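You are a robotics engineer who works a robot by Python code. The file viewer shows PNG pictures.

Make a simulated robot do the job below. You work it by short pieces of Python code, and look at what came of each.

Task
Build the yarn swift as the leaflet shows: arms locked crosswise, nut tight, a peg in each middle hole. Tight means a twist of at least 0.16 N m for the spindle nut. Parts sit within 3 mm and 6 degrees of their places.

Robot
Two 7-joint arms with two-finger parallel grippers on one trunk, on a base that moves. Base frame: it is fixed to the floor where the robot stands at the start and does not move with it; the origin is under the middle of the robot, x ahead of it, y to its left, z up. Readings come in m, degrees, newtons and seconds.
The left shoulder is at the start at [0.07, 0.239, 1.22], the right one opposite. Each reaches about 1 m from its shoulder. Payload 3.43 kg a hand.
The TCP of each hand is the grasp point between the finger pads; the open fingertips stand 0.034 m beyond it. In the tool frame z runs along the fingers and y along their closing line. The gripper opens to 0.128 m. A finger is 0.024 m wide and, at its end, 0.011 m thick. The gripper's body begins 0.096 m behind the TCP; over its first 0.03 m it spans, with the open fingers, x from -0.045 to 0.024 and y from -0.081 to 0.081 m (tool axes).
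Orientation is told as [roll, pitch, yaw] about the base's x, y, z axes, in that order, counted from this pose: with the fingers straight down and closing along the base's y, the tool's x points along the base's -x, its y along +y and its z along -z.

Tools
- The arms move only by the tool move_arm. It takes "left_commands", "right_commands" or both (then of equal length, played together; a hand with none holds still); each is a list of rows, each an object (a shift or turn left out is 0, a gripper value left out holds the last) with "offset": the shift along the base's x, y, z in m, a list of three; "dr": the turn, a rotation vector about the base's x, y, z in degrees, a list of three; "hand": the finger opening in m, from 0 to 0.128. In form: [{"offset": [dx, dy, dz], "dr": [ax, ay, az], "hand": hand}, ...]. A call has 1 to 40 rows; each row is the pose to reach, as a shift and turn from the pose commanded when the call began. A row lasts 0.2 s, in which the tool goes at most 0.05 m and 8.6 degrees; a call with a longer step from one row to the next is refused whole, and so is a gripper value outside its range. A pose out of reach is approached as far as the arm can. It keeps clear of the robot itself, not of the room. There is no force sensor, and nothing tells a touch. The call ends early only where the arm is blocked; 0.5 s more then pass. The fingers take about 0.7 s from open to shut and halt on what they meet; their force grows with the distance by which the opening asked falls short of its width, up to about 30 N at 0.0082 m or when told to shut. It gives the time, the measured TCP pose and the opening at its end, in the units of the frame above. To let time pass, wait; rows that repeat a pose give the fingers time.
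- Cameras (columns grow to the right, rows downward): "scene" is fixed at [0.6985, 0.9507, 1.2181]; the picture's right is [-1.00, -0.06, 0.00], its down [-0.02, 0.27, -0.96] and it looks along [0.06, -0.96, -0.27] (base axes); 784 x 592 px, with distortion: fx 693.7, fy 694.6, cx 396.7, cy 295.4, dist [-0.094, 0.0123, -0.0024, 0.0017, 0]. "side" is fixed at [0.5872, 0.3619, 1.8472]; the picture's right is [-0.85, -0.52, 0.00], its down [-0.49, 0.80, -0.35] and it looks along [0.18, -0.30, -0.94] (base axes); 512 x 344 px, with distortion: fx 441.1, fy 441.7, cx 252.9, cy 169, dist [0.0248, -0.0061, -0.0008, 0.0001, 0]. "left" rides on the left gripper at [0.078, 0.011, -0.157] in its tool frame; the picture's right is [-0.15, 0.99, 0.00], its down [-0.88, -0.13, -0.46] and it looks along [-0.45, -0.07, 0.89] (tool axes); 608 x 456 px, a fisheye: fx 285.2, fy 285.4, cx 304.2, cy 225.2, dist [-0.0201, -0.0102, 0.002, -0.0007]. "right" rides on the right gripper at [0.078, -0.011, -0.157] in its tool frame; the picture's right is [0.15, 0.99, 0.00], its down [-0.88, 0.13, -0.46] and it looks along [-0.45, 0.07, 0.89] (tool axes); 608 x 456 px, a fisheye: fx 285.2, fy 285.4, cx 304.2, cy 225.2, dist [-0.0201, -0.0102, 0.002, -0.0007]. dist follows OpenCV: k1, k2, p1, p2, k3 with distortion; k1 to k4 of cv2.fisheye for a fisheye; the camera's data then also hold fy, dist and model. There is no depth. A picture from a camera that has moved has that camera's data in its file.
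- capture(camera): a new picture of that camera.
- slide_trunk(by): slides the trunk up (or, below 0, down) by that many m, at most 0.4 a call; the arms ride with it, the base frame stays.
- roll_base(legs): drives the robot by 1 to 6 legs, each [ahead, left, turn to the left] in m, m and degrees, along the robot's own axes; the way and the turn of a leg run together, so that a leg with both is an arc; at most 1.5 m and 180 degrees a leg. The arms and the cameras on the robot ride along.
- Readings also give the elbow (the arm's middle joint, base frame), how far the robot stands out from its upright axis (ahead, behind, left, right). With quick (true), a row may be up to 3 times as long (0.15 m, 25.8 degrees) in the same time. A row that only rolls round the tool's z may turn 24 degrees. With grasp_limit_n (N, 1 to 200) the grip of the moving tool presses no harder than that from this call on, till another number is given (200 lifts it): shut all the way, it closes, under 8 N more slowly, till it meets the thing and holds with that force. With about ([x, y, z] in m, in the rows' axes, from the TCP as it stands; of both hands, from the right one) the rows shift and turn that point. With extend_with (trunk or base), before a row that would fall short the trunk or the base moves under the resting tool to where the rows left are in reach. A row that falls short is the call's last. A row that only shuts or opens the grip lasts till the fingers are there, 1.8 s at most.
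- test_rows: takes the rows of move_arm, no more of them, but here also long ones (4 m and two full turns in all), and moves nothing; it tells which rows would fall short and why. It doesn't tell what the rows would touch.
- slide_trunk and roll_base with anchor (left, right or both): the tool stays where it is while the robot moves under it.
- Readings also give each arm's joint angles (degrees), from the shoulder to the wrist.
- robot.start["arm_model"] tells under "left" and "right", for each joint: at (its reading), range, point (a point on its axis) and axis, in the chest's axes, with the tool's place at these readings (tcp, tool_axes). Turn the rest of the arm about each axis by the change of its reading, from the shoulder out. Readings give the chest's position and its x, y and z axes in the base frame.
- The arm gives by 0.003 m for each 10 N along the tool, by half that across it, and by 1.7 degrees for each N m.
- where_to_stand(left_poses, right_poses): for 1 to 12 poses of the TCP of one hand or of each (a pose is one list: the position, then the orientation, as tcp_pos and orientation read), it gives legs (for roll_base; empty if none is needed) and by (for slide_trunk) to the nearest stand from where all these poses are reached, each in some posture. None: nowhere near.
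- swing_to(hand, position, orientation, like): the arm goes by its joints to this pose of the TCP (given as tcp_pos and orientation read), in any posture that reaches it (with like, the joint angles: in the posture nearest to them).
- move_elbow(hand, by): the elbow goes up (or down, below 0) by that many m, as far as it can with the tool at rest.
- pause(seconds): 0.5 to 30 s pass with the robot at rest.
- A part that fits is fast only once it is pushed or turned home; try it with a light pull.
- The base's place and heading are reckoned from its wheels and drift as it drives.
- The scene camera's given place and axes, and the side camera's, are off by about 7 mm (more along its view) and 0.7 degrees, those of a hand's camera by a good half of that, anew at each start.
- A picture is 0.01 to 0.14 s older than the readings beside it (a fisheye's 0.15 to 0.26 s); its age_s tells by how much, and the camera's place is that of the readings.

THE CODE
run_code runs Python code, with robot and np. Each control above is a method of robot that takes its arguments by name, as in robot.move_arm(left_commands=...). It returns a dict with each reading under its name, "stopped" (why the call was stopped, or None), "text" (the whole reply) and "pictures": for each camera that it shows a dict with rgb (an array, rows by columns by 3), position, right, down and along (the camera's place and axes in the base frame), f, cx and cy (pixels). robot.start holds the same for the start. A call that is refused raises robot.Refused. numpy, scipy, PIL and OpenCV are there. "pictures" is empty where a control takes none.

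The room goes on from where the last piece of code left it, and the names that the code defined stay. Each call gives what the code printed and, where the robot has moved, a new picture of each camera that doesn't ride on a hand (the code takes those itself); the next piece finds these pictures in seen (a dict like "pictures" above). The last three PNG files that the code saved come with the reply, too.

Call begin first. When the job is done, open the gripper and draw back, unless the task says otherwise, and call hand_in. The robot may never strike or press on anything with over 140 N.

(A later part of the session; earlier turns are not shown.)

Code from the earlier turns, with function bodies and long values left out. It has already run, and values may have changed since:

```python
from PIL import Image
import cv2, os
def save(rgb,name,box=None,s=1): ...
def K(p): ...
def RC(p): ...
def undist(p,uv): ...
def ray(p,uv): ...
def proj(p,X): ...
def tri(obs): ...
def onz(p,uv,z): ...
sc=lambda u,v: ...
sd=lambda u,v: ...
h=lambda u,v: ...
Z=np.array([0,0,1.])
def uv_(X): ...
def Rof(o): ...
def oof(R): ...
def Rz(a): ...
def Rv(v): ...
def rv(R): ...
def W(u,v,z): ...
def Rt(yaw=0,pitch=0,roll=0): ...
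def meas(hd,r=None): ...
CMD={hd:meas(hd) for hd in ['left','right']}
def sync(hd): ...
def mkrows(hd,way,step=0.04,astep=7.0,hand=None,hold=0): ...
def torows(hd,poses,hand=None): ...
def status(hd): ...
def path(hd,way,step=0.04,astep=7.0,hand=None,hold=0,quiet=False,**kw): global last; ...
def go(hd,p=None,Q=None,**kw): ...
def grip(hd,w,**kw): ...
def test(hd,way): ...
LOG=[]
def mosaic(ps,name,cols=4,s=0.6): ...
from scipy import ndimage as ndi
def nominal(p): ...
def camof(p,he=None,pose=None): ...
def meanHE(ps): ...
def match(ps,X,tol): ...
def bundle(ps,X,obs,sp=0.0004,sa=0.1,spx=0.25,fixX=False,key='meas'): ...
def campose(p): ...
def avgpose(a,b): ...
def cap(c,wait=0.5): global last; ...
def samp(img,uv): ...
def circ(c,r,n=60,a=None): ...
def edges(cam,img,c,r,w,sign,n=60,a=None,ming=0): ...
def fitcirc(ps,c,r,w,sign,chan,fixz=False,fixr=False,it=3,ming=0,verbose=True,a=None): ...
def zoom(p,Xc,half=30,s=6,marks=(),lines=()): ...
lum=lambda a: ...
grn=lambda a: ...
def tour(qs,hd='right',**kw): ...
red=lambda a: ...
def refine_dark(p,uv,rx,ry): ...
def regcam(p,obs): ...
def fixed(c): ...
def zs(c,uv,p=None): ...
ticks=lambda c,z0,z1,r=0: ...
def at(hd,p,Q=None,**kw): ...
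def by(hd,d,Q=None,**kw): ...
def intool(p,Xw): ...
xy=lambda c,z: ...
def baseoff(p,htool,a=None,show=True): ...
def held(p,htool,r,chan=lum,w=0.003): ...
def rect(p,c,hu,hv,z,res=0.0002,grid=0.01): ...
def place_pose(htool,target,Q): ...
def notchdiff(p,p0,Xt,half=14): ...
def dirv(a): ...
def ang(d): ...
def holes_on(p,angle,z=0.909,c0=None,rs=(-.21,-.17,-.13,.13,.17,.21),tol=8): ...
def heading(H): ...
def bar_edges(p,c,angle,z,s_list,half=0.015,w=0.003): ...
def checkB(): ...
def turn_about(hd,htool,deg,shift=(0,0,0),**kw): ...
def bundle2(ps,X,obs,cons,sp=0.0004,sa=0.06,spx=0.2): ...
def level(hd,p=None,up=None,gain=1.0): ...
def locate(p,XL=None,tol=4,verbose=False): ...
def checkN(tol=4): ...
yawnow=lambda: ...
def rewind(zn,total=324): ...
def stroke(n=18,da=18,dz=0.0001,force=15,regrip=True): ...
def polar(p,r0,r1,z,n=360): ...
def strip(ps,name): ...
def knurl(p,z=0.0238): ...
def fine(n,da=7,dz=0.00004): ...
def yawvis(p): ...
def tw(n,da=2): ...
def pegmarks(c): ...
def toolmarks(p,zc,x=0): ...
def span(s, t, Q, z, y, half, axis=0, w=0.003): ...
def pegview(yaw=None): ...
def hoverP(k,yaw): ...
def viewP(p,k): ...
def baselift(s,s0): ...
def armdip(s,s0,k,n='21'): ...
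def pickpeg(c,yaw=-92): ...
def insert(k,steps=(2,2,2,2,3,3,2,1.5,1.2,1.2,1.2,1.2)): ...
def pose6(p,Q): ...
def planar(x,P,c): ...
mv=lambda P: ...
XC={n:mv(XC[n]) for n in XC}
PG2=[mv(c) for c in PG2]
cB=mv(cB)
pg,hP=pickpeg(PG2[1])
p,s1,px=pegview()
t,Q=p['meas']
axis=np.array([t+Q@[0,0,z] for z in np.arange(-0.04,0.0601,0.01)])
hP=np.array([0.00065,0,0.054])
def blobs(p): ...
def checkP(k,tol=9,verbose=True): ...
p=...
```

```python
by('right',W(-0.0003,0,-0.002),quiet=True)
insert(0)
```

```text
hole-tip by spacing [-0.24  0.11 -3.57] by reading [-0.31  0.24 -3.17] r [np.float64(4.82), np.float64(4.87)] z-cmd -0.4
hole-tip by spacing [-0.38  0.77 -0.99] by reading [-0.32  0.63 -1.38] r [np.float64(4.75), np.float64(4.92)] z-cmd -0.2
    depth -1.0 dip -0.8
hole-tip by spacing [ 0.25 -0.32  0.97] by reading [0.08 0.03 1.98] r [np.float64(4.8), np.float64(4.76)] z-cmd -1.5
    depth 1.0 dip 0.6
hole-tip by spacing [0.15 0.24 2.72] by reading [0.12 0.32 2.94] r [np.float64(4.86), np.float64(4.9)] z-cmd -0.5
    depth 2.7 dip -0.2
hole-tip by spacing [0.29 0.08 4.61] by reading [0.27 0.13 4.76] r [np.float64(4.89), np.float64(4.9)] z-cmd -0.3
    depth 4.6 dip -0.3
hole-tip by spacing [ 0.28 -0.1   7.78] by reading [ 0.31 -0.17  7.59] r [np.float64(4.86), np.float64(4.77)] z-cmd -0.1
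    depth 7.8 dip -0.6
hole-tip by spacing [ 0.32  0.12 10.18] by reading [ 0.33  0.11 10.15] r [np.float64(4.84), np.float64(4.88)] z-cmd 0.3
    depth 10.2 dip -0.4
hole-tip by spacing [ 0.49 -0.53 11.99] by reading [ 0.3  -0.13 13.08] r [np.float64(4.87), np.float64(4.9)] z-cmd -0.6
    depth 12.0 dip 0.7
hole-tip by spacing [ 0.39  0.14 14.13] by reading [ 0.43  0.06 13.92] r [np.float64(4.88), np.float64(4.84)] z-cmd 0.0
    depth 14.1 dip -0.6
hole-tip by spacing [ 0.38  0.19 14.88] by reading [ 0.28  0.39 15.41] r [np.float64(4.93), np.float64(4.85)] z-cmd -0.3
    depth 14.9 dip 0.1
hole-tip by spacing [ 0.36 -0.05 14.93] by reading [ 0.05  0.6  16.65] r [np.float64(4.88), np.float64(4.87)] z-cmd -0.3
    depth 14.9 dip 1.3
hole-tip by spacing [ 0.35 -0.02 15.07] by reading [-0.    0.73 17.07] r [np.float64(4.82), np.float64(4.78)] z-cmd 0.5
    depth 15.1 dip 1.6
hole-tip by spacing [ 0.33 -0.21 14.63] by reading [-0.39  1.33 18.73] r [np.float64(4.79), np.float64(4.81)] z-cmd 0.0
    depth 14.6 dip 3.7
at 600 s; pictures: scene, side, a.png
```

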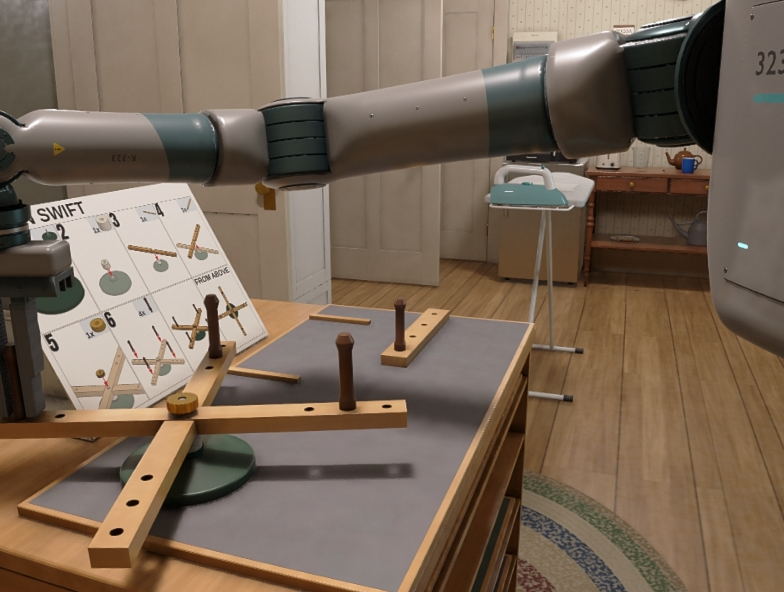

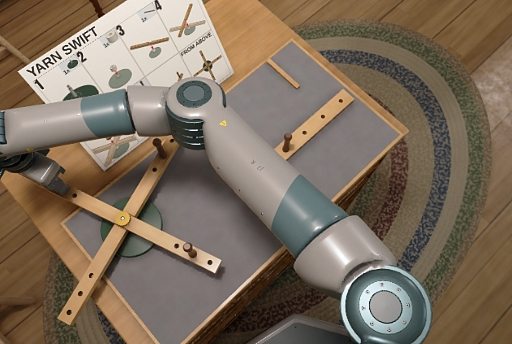

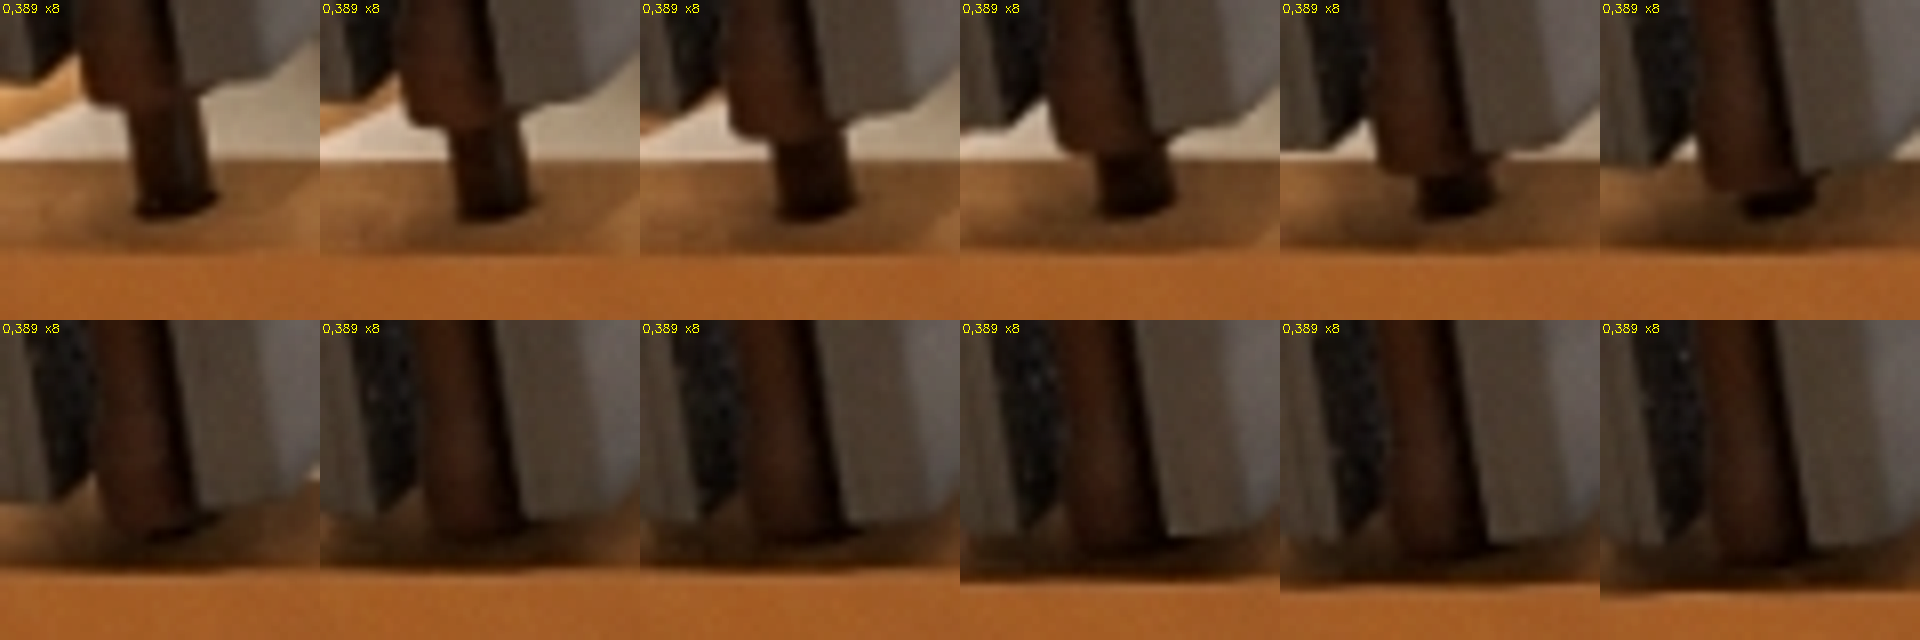

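```python
by('right',[0,0,0.0025],step=0.0015,quiet=True)
grip('right',0.036,quiet=True)
by('right',[0,0,0.14],step=0.02)
path('right',[(W(0.8,0.45,1.09),Rt(-80)),(W(0.76,0.25,1.09),Rt(-92))])
pg,hP=pickpeg(PG2[0])
go('right',W(0.70,0.36,1.095),Rt(-40))
p,s1,px=pegview(); t,Q=p['meas']; print(hP)
axis=np.array([t+Q@[0,0,z] for z in np.arange(-0.04,0.0601,0.01)])
mosaic([zoom(s1,t+Q@[0,0,0.025],42,10,marks=[axis]),zoom(pg,pg['meas'][0],70,6,marks=toolmarks(pg,hP[2]-0.0174))],'a.png',2,1)
```

```text
right uvz [1.0104 0.5777 1.0877] ori [  0.2  -0.1 -71.1] err mm [-0.3 -0.7  0.3] deg [ 0.1 -0.  -0.4] open 0.0359 J [88.3, 39.5, -72.6, 69.2, -97.4, 104.4, -49.7]
right uvz [0.759  0.2502 1.0903] ori [  0.2   0.1 -91.8] err mm [-1.   0.2  0.3] deg [ 0.1 -0.2  0.2] open 0.0359 J [78.4, 97.1, -63.1, 129.1, -79.2, 100.7, -24.1]
c [0.7305 0.1337 0.9289] r 0.00924 med res mm 0.04 n [60]
c [0.7305 0.1337 0.9289] r 0.00923 med res mm 0.05 n [60]
off [ 0.0016 -0.0007 -0.0017]
right uvz [0.7314 0.1334 0.8945] ori [  0.    0.1 -92.2] err mm [-0.1  0.2 -0.9] deg [ 0.2 -0.1 -0.2] open 0.0359 J [78.0, 109.6, -104.3, 124.0, -101.5, 66.5, -40.8]
right uvz [0.7311 0.1332 0.8948] ori [ -0.2   0.  -92.3] err mm [-0.4 -0.1 -0.6] deg [ 0.1  0.1 -0.3] open 0.0177 J [78.0, 109.6, -104.2, 123.9, -101.3, 66.7, -41.0]
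collar in tool [ 0.0006 -0.0007  0.0351]
right uvz [0.697  0.3581 1.0956] ori [  0.1   0.  -40.2] err mm [-3.  -1.9  0.6] deg [ 0.1 -0.1 -0.2] open 0.0177 J [81.8, 81.9, -63.1, 141.8, -75.7, 102.3, -48.1]
finger (np.float64(1.36), np.float64(24.71)) (np.float64(1.18), np.float64(24.97)) pin (np.float64(1.6), np.float64(8.62)) => pin x mm 0.42
[0.0006 0.     0.0525]
at 625 s; pictures: scene, side, a.png
```

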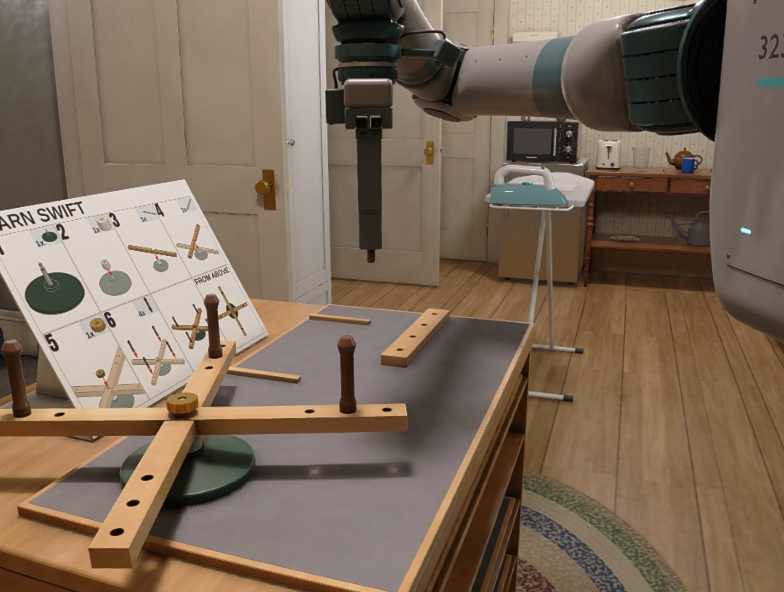

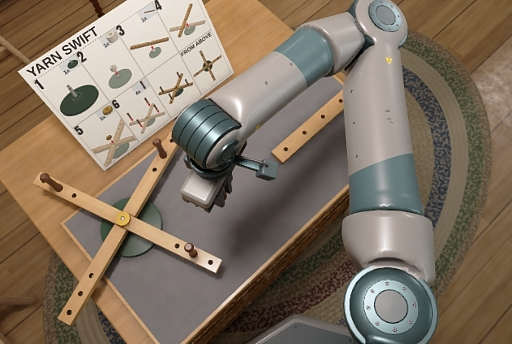

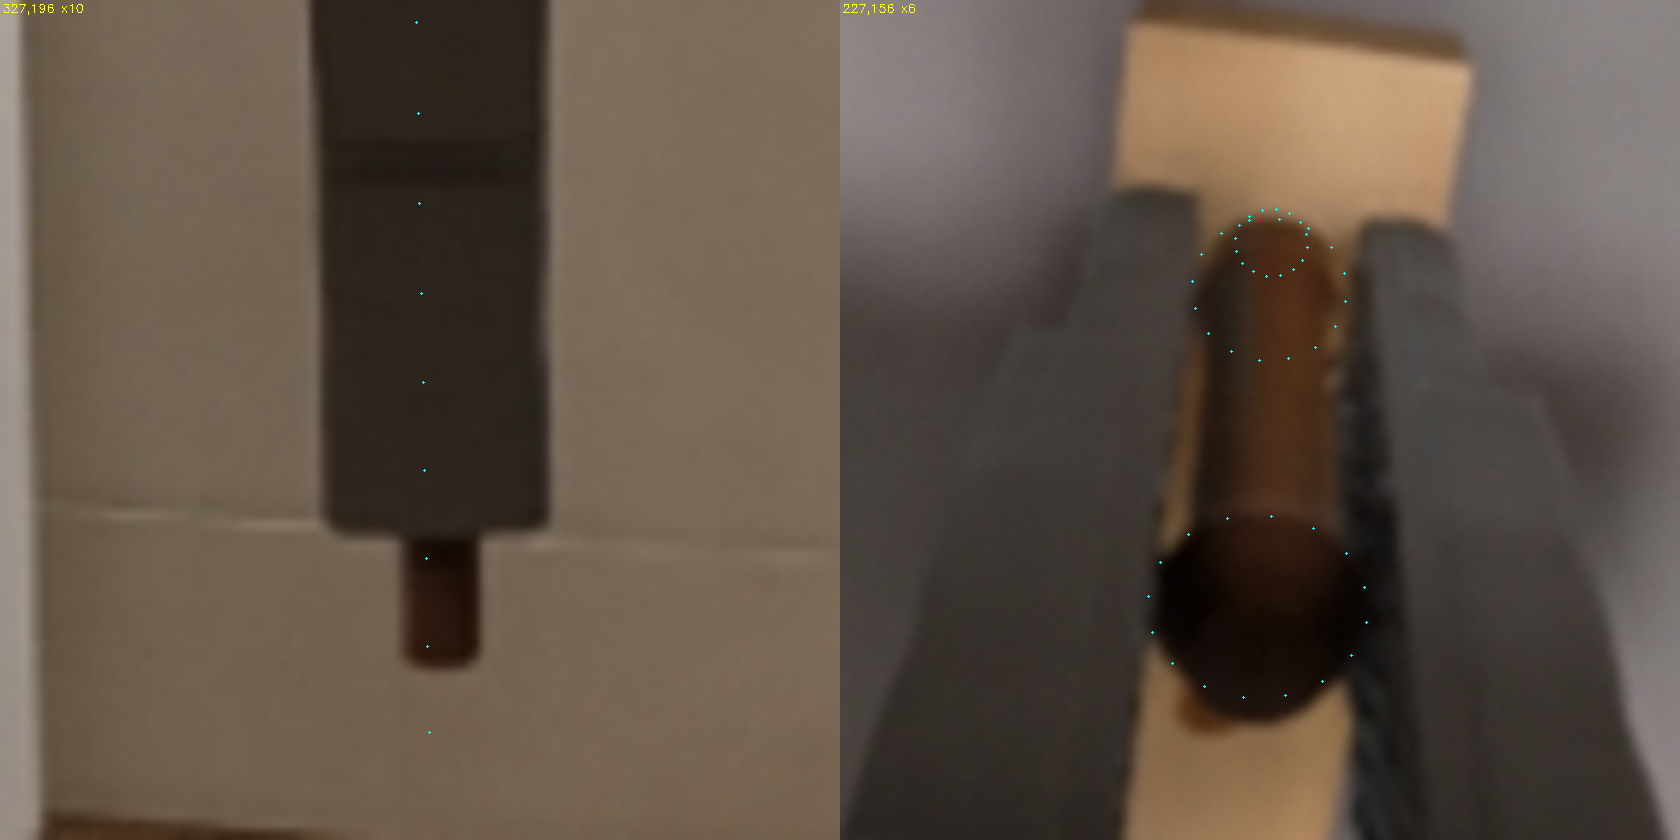

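```python
hP=np.array([0.00045,0,0.052])
p,d=hoverP(1,19.2)
mosaic(viewP(p,1),'a.png',2,1)
```

```text
hole-tip by spacing [  0.81   0.31 -23.74] by reading [  1.09   0.44 -24.61] r [np.float64(4.82), np.float64(4.97)] z-cmd 0.4
hole-tip by spacing [-0.03 -0.14 -4.01] by reading [ 0.27 -0.01 -4.88] r [np.float64(4.9), np.float64(4.93)] z-cmd 0.9
at 631 s; pictures: scene, side, a.png
```

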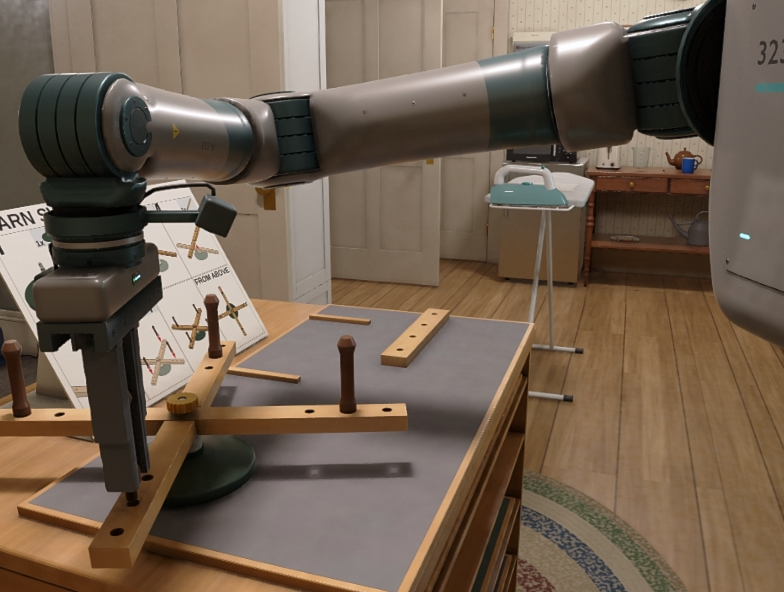

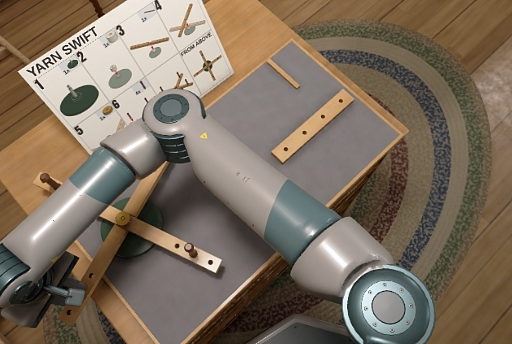

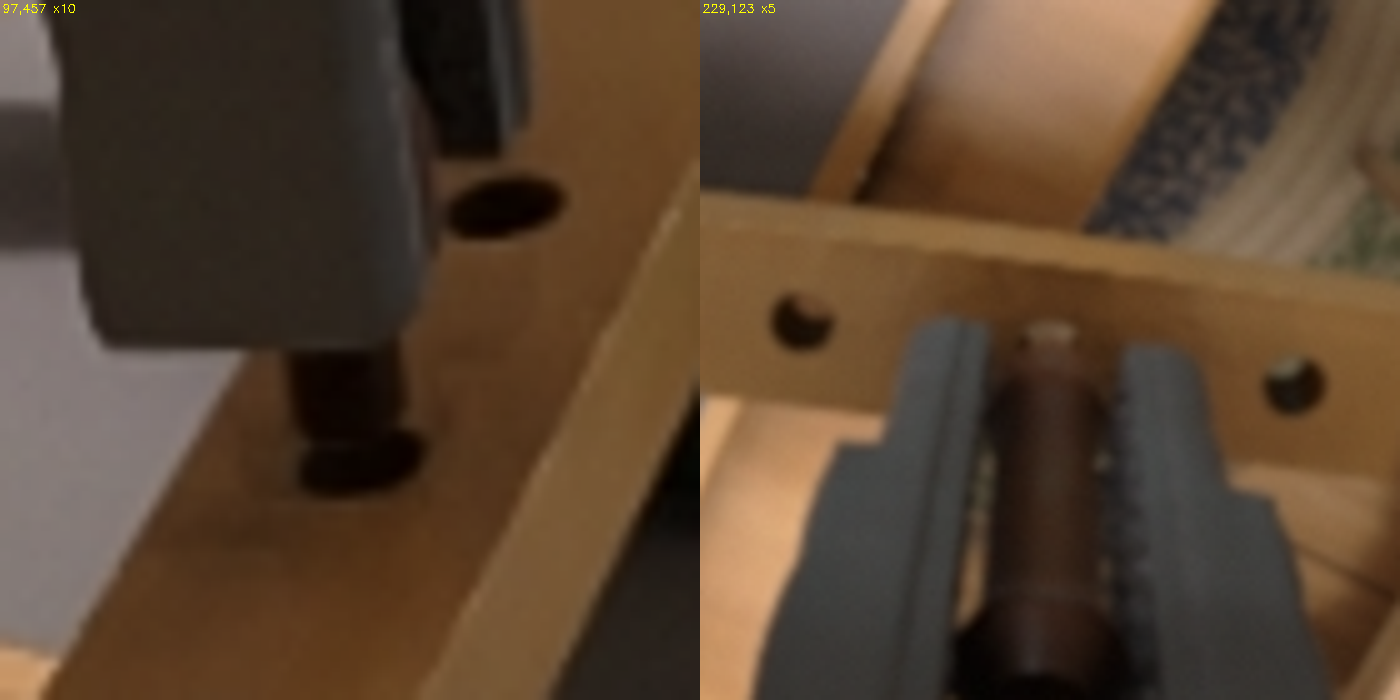

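```python
by('right',W(-0.0002,0,-0.001),quiet=True)
insert(1,steps=(2,2,2,2,3,3,2,1.5,1.2,1.2,1.2))
```

```text
hole-tip by spacing [ 0.21 -0.25 -3.15] by reading [ 0.35 -0.18 -3.55] r [np.float64(4.84), np.float64(4.89)] z-cmd 0.6
hole-tip by spacing [ 0.51  0.3  -0.45] by reading [ 0.75  0.41 -1.14] r [np.float64(4.9), np.float64(4.85)] z-cmd 0.1
    depth -0.4 dip -0.3
hole-tip by spacing [-0.11 -0.15  1.81] by reading [ 0.2  -0.01  0.93] r [np.float64(4.88), np.float64(4.95)] z-cmd 0.1
    depth 1.8 dip -0.5
hole-tip by spacing [ 0.19 -0.29  3.93] by reading [ 0.59 -0.11  2.84] r [np.float64(4.86), np.float64(4.85)] z-cmd 0.2
    depth 3.9 dip -0.7
hole-tip by spacing [0.27 0.68 5.41] by reading [0.42 0.75 5.02] r [np.float64(4.97), np.float64(4.87)] z-cmd -0.0
    depth 5.4 dip 0.0
hole-tip by spacing [ 0.32 -0.28  8.37] by reading [ 0.51 -0.19  7.85] r [np.float64(5.04), np.float64(4.89)] z-cmd 0.2
    depth 8.4 dip -0.1
hole-tip by spacing [ 0.14  0.14 12.15] by reading [ 0.23  0.18 11.91] r [np.float64(4.91), np.float64(4.87)] z-cmd -0.9
    depth 12.1 dip 0.2
hole-tip by spacing [ 0.45  0.06 13.68] by reading [ 0.52  0.09 13.51] r [np.float64(4.97), np.float64(4.88)] z-cmd -0.5
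    depth 13.7 dip 0.2
hole-tip by spacing [ 0.11 -0.16 15.32] by reading [ 0.47  0.01 14.37] r [np.float64(4.97), np.float64(4.89)] z-cmd 0.1
    depth 15.3 dip -0.6
hole-tip by spacing [-0.11 -0.26 15.22] by reading [-0.47 -0.43 16.19] r [np.float64(4.92), np.float64(4.95)] z-cmd -0.5
    depth 15.2 dip 1.4
hole-tip by spacing [-0.   -0.29 15.15] by reading [-0.59 -0.55 16.7 ] r [np.float64(4.85), np.float64(4.76)] z-cmd 0.2
    depth 15.2 dip 1.9
at 644 s; pictures: scene, side, a.png
```

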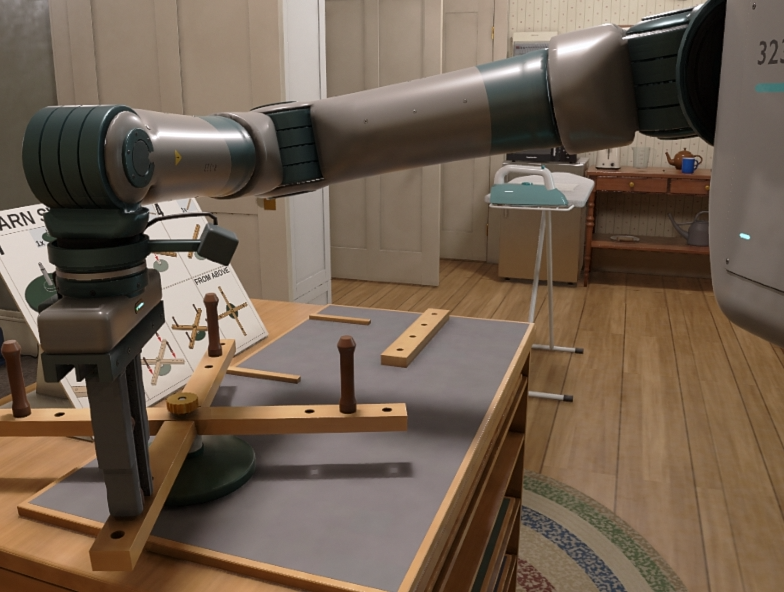

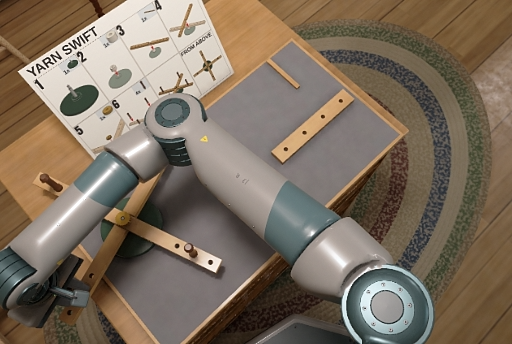

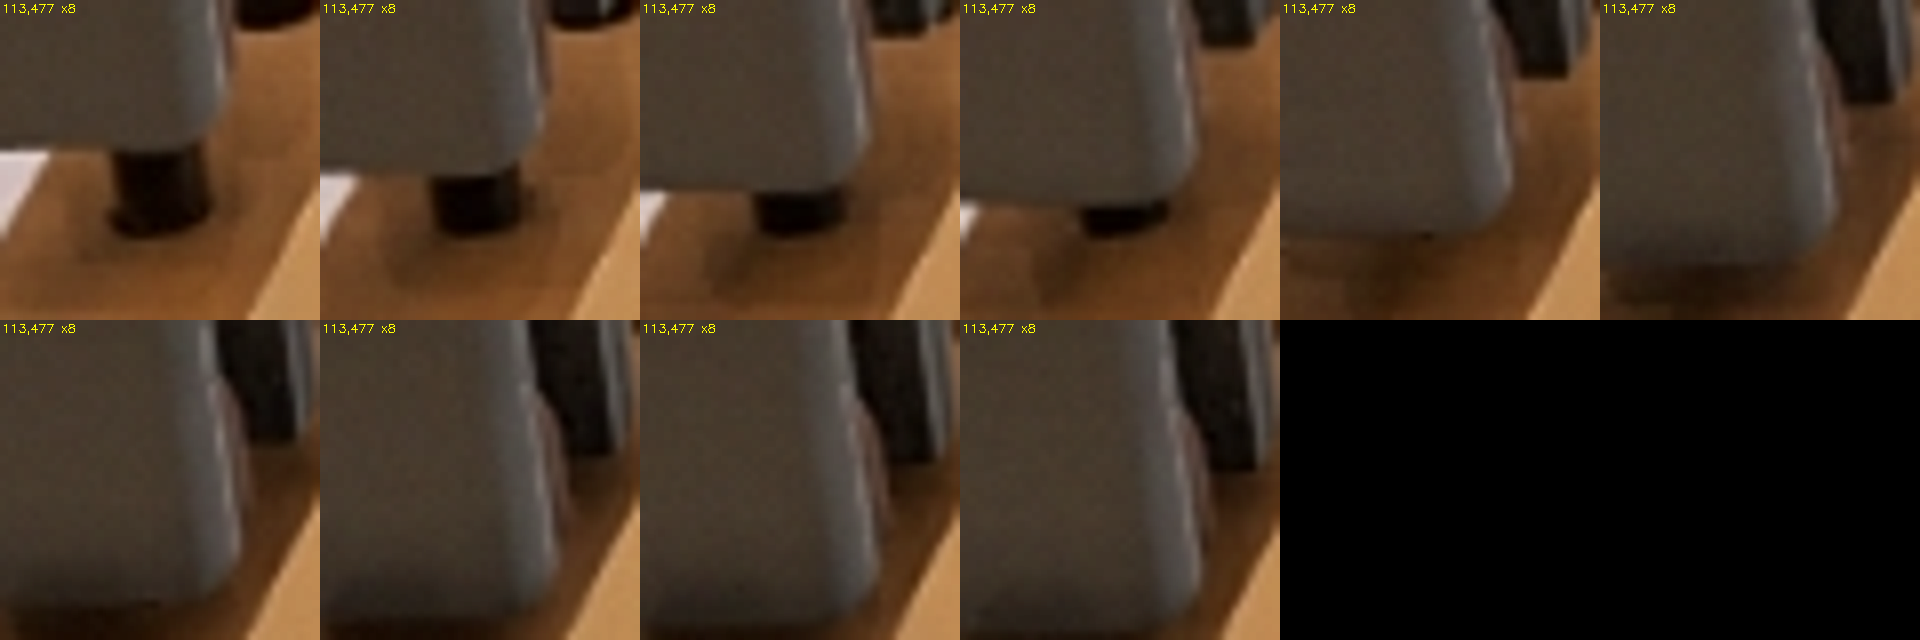

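```python
by('right',[0,0,0.0012],quiet=True)
grip('right',0.036,quiet=True)
by('right',[0,0,0.15],step=0.02)
FIN=tour([(0.85,0.52,1.09,20,0,0),(0.85,0.52,1.07,-25,0,0),(0.85,0.52,1.09,-70,0,0),(0.78,0.46,1.07,-115,0,0),(0.92,0.58,1.07,-70,0,0),(0.80,0.62,1.07,20,0,0),(0.88,0.40,1.07,20,0,0)],hand=0.128,quiet=True)
for q in FIN: q['blobs']=blobs(q)
XL={n:XC[n] for n in XC if not n.endswith('17')}
_,XF,D=bundle(FIN,XL,match(FIN,XL,3))
for n in XF: print(n,uv_(XF[n]))
print('angles',ang(XF['0_21']-XF['2_21']),ang(XF['1_21']-XF['3_21']))
go('right',W(0.74,0.20,1.12),Rt(-30))
s1=fixed('scene')
mosaic([zoom(s1,(XF[f'{k}_13']+XF[f'{k}_21'])/2+Z*0.035,60,5,marks=[np.array([(XF[f'{k}_13']+XF[f'{k}_21'])/2+Z*z for z in np.arange(0,0.081,0.01)]),circ((XF[f'{k}_13']+XF[f'{k}_21'])/2,0.009,16)]) for k in range(4)],'a.png',2,1)
save(FIN[1]['rgb'],'b.png',s=1.7)
```

```text
right uvz [0.7934 0.6825 1.0942] ori [-0.2  0.1 19.2] err mm [-1.  -0.5 -0.9] deg [-0.3  0.   0. ] open 0.0359 J [89.3, 33.9, -75.3, 102.5, -87.5, 104.1, -99.8]
n 39 rms px 0.12348667029315548 max 0.4862638708100917 
he [ 3.3755  3.6382  0.2355 -0.2165 -0.1583  0.4069] 
sd [0.7604 0.7365 3.9743 0.1143 0.1225 0.1471]
0_13 [0.973  0.5637 0.9092]
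0_21 [1.0487 0.5904 0.9088]
1_13 [0.8077 0.6444 0.9095]
1_21 [0.7817 0.72   0.909 ]
2_13 [0.7275 0.4786 0.9096]
2_21 [0.6521 0.4524 0.9093]
3_13 [0.8926 0.3989 0.9094]
3_21 [0.9194 0.3229 0.9077]
angles 19.182976416172288 109.11782691733654
right uvz [0.7381 0.1985 1.1194] ori [  0.    0.3 -30.4] err mm [-1.9 -1.5 -0.6] deg [ 0.2  0.3 -0.4] open 0.1281 J [82.4, 104.5, -64.1, 128.5, -76.5, 103.1, -93.1]
at 667 s; pictures: scene, side, a.png, b.png
```

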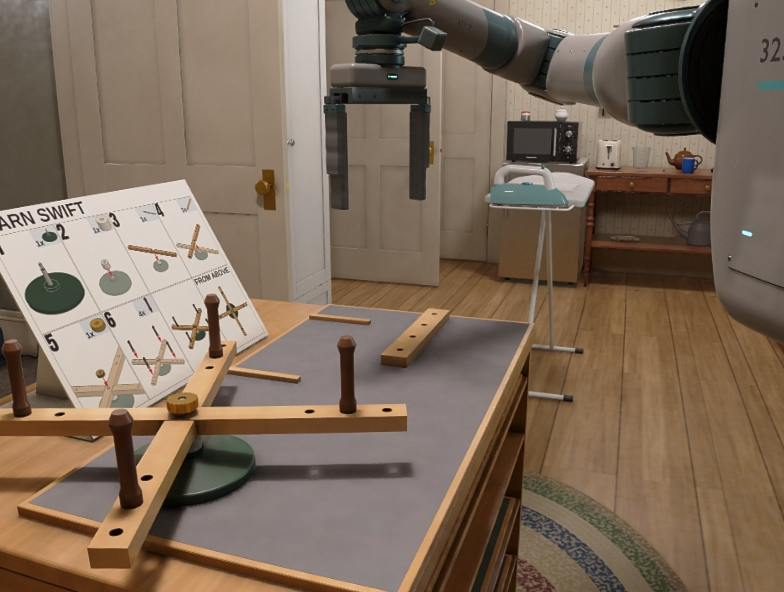

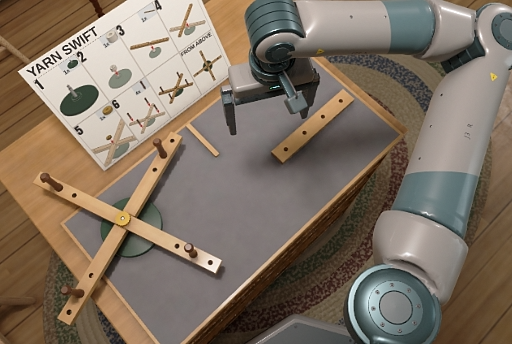

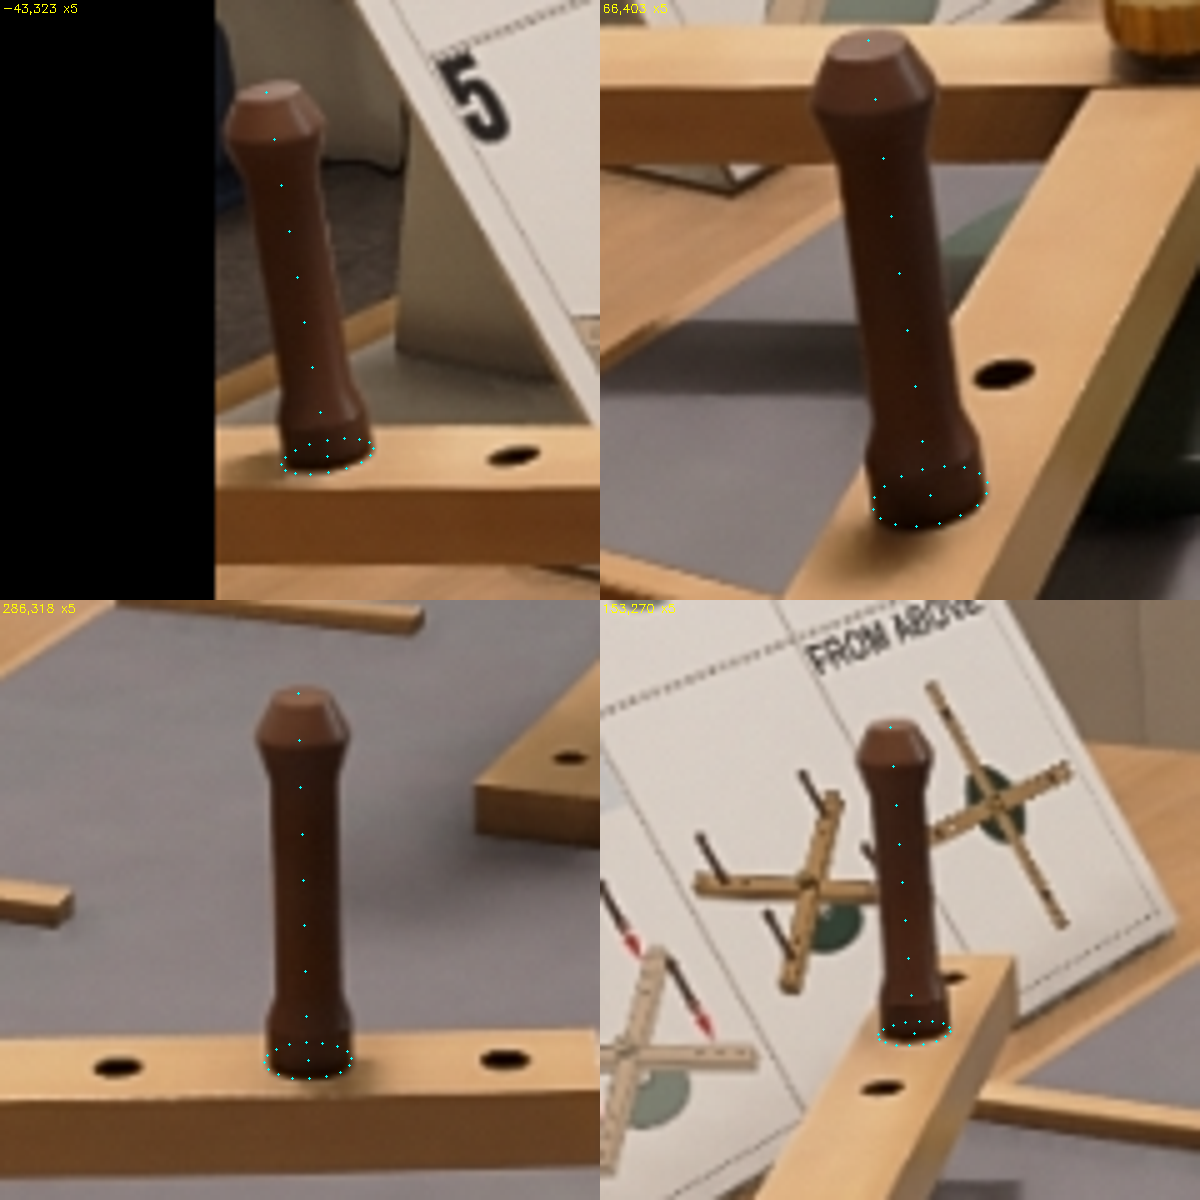

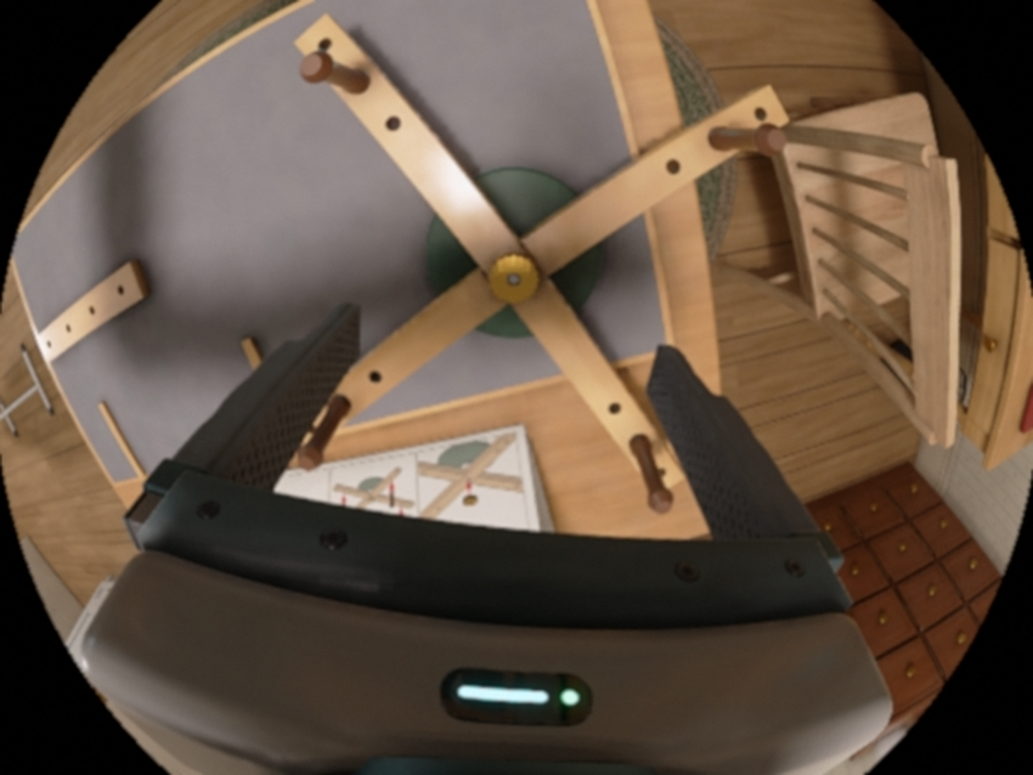

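```python
Qs=Rt(64,-70); f=dirv(64)
way=[(xy(cB,1.10)-f*0.22,Rt(10,-35)),(xy(cB,1.08)-f*0.2,Qs),(xy(cB,0.968)-f*0.2,Qs),(xy(cB,0.968)-f*0.10,Qs)]
print(test('right',way))
```

```text
right hand would fall short: row 1, 2, 3, 4 (row 1: joint 4 at its end (1 is at the shoulder); short by 0.06 m and 25.0 degrees; another posture of the arm reaches the last pose; with extend_with the robot looks for a place from which the rows are in reach)
at 667 s; pictures: scene, side
```

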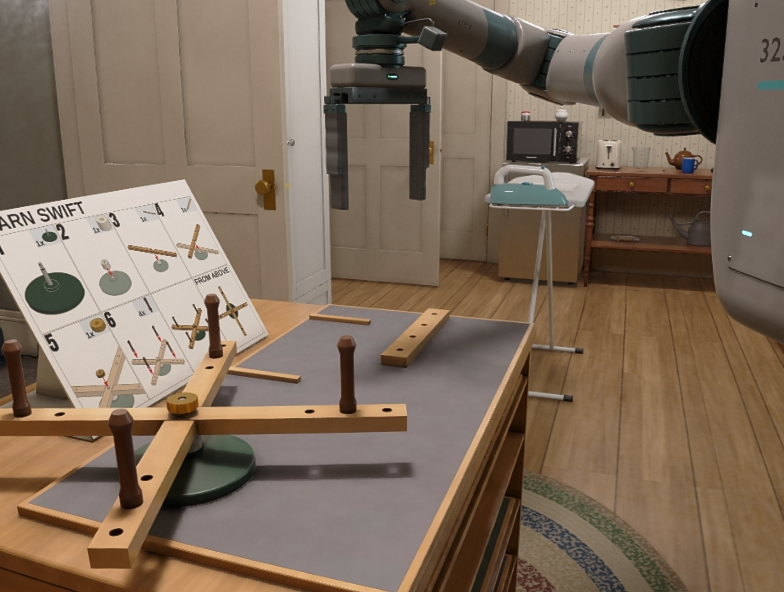

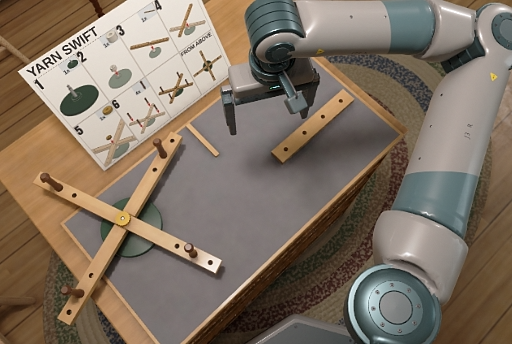

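```python
for q,d in zip(FIN,D): q['meas']=(q['meas'][0]+d[:3]*1e-3,Rv(d[3:])@q['meas'][1])
cT,rT=fitcirc(FIN,xy(cB,0.9255),0.0158,0.003,1,lambda a:a[:,:,2]/(a[:,:,0]+1)*100)
scs=[q for q in LOG if q['cam']=='scene']
# first scene picture after the nut was released
idx=[i for i,q in enumerate(LOG) if q['cam']=='right' and abs(q['open']-0.0506)<0.0003 and q['raw'][0][2]>1.03 and abs(q['J'][6]+38.3)<1][0]
sT=[q for q in LOG[idx:] if q['cam']=='scene'][0]
def crop(q): return np.array(Image.fromarray(q['rgb']).crop((157,384,209,430)).resize((52*14,46*14),Image.BICUBIC))
now=fixed('scene')
mosaic([crop(sT),crop(now)],'a.png',2,1)
last=robot.pause(seconds=3); print(last['text'])
```

```text
c [0.8508 0.5215 0.9208] r 0.0175 med res mm 0.64 n [60, 60, 59, 0, 34, 60, 60]
time_s: 669.7
left_tcp_pos: [0.4961, 0.9509, 1.3005]
left_orientation: [0.2, 0.0, 17.2]
left_opening: 0.1279
left_joint angles: [168.0, 74.7, -123.3, 124.7, -49.4, 114.2, -127.0]
left_elbow: [0.2349, 1.1053, 1.3805]
right_tcp_pos: [0.7639, 0.0209, 1.1195]
right_orientation: [-0.1, 0.3, -43.9]
right_opening: 0.1281
right_joint angles: [82.4, 104.5, -64.0, 128.5, -76.5, 103.2, -93.1]
right_elbow: [0.5043, -0.1779, 1.2709]
trunk travel left (down, up): [-0.726, 0.214]
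robot x, y, heading: [0.3196, 0.4567, 17.1]
stands out: [0.379, 0.299, 0.725, 0.736]
chest position: [0.3169, 0.4544, 1.2478]
chest axes: [[0.9558, 0.294, -0.0014], [-0.294, 0.9558, 0.0003], [0.0014, 0.0002, 1.0]]
at 670 s; pictures: scene, side, a.png
```

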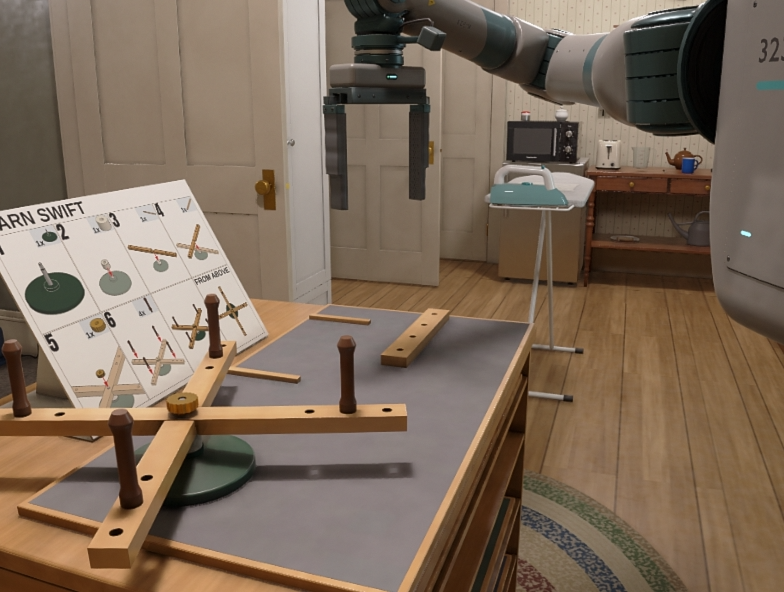

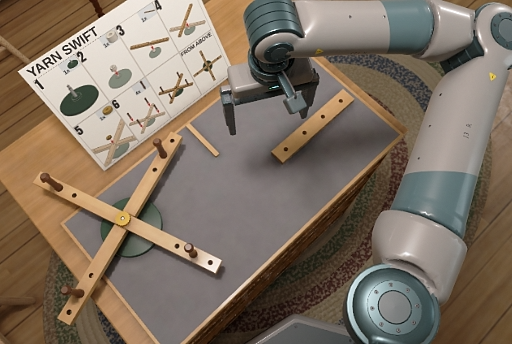

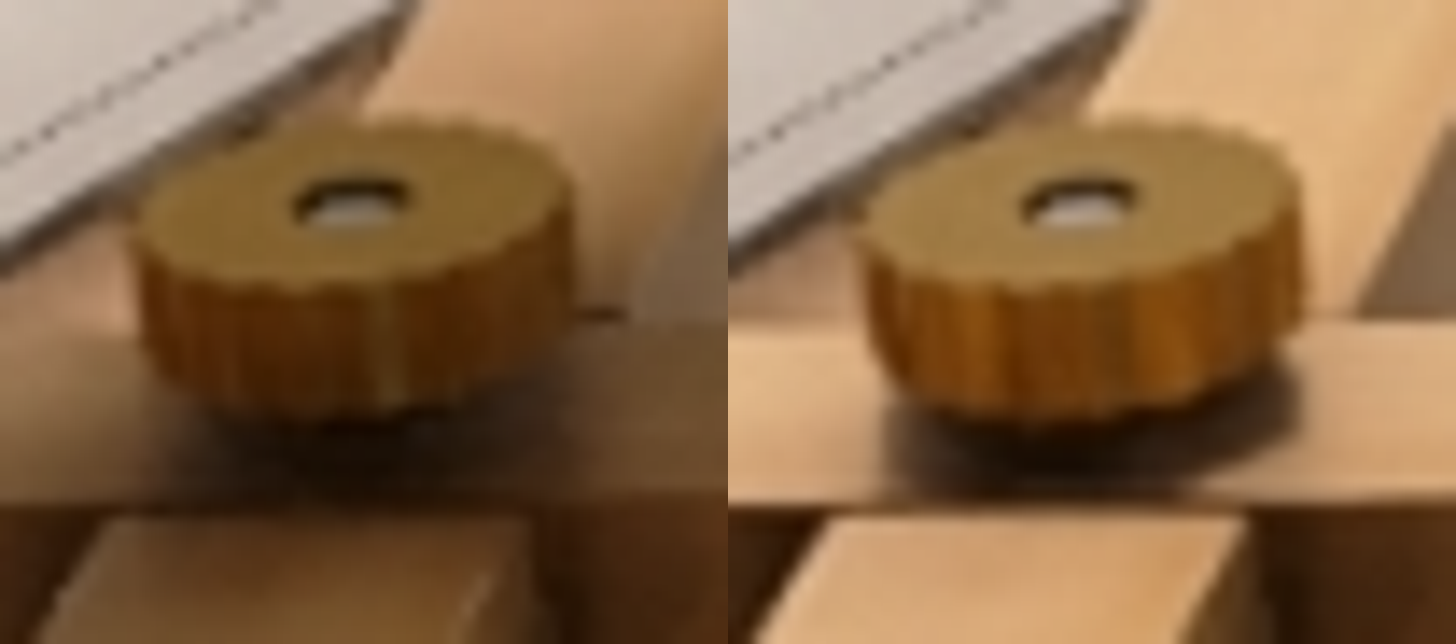

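Request:
hand_in()

```text
Handed in.
```

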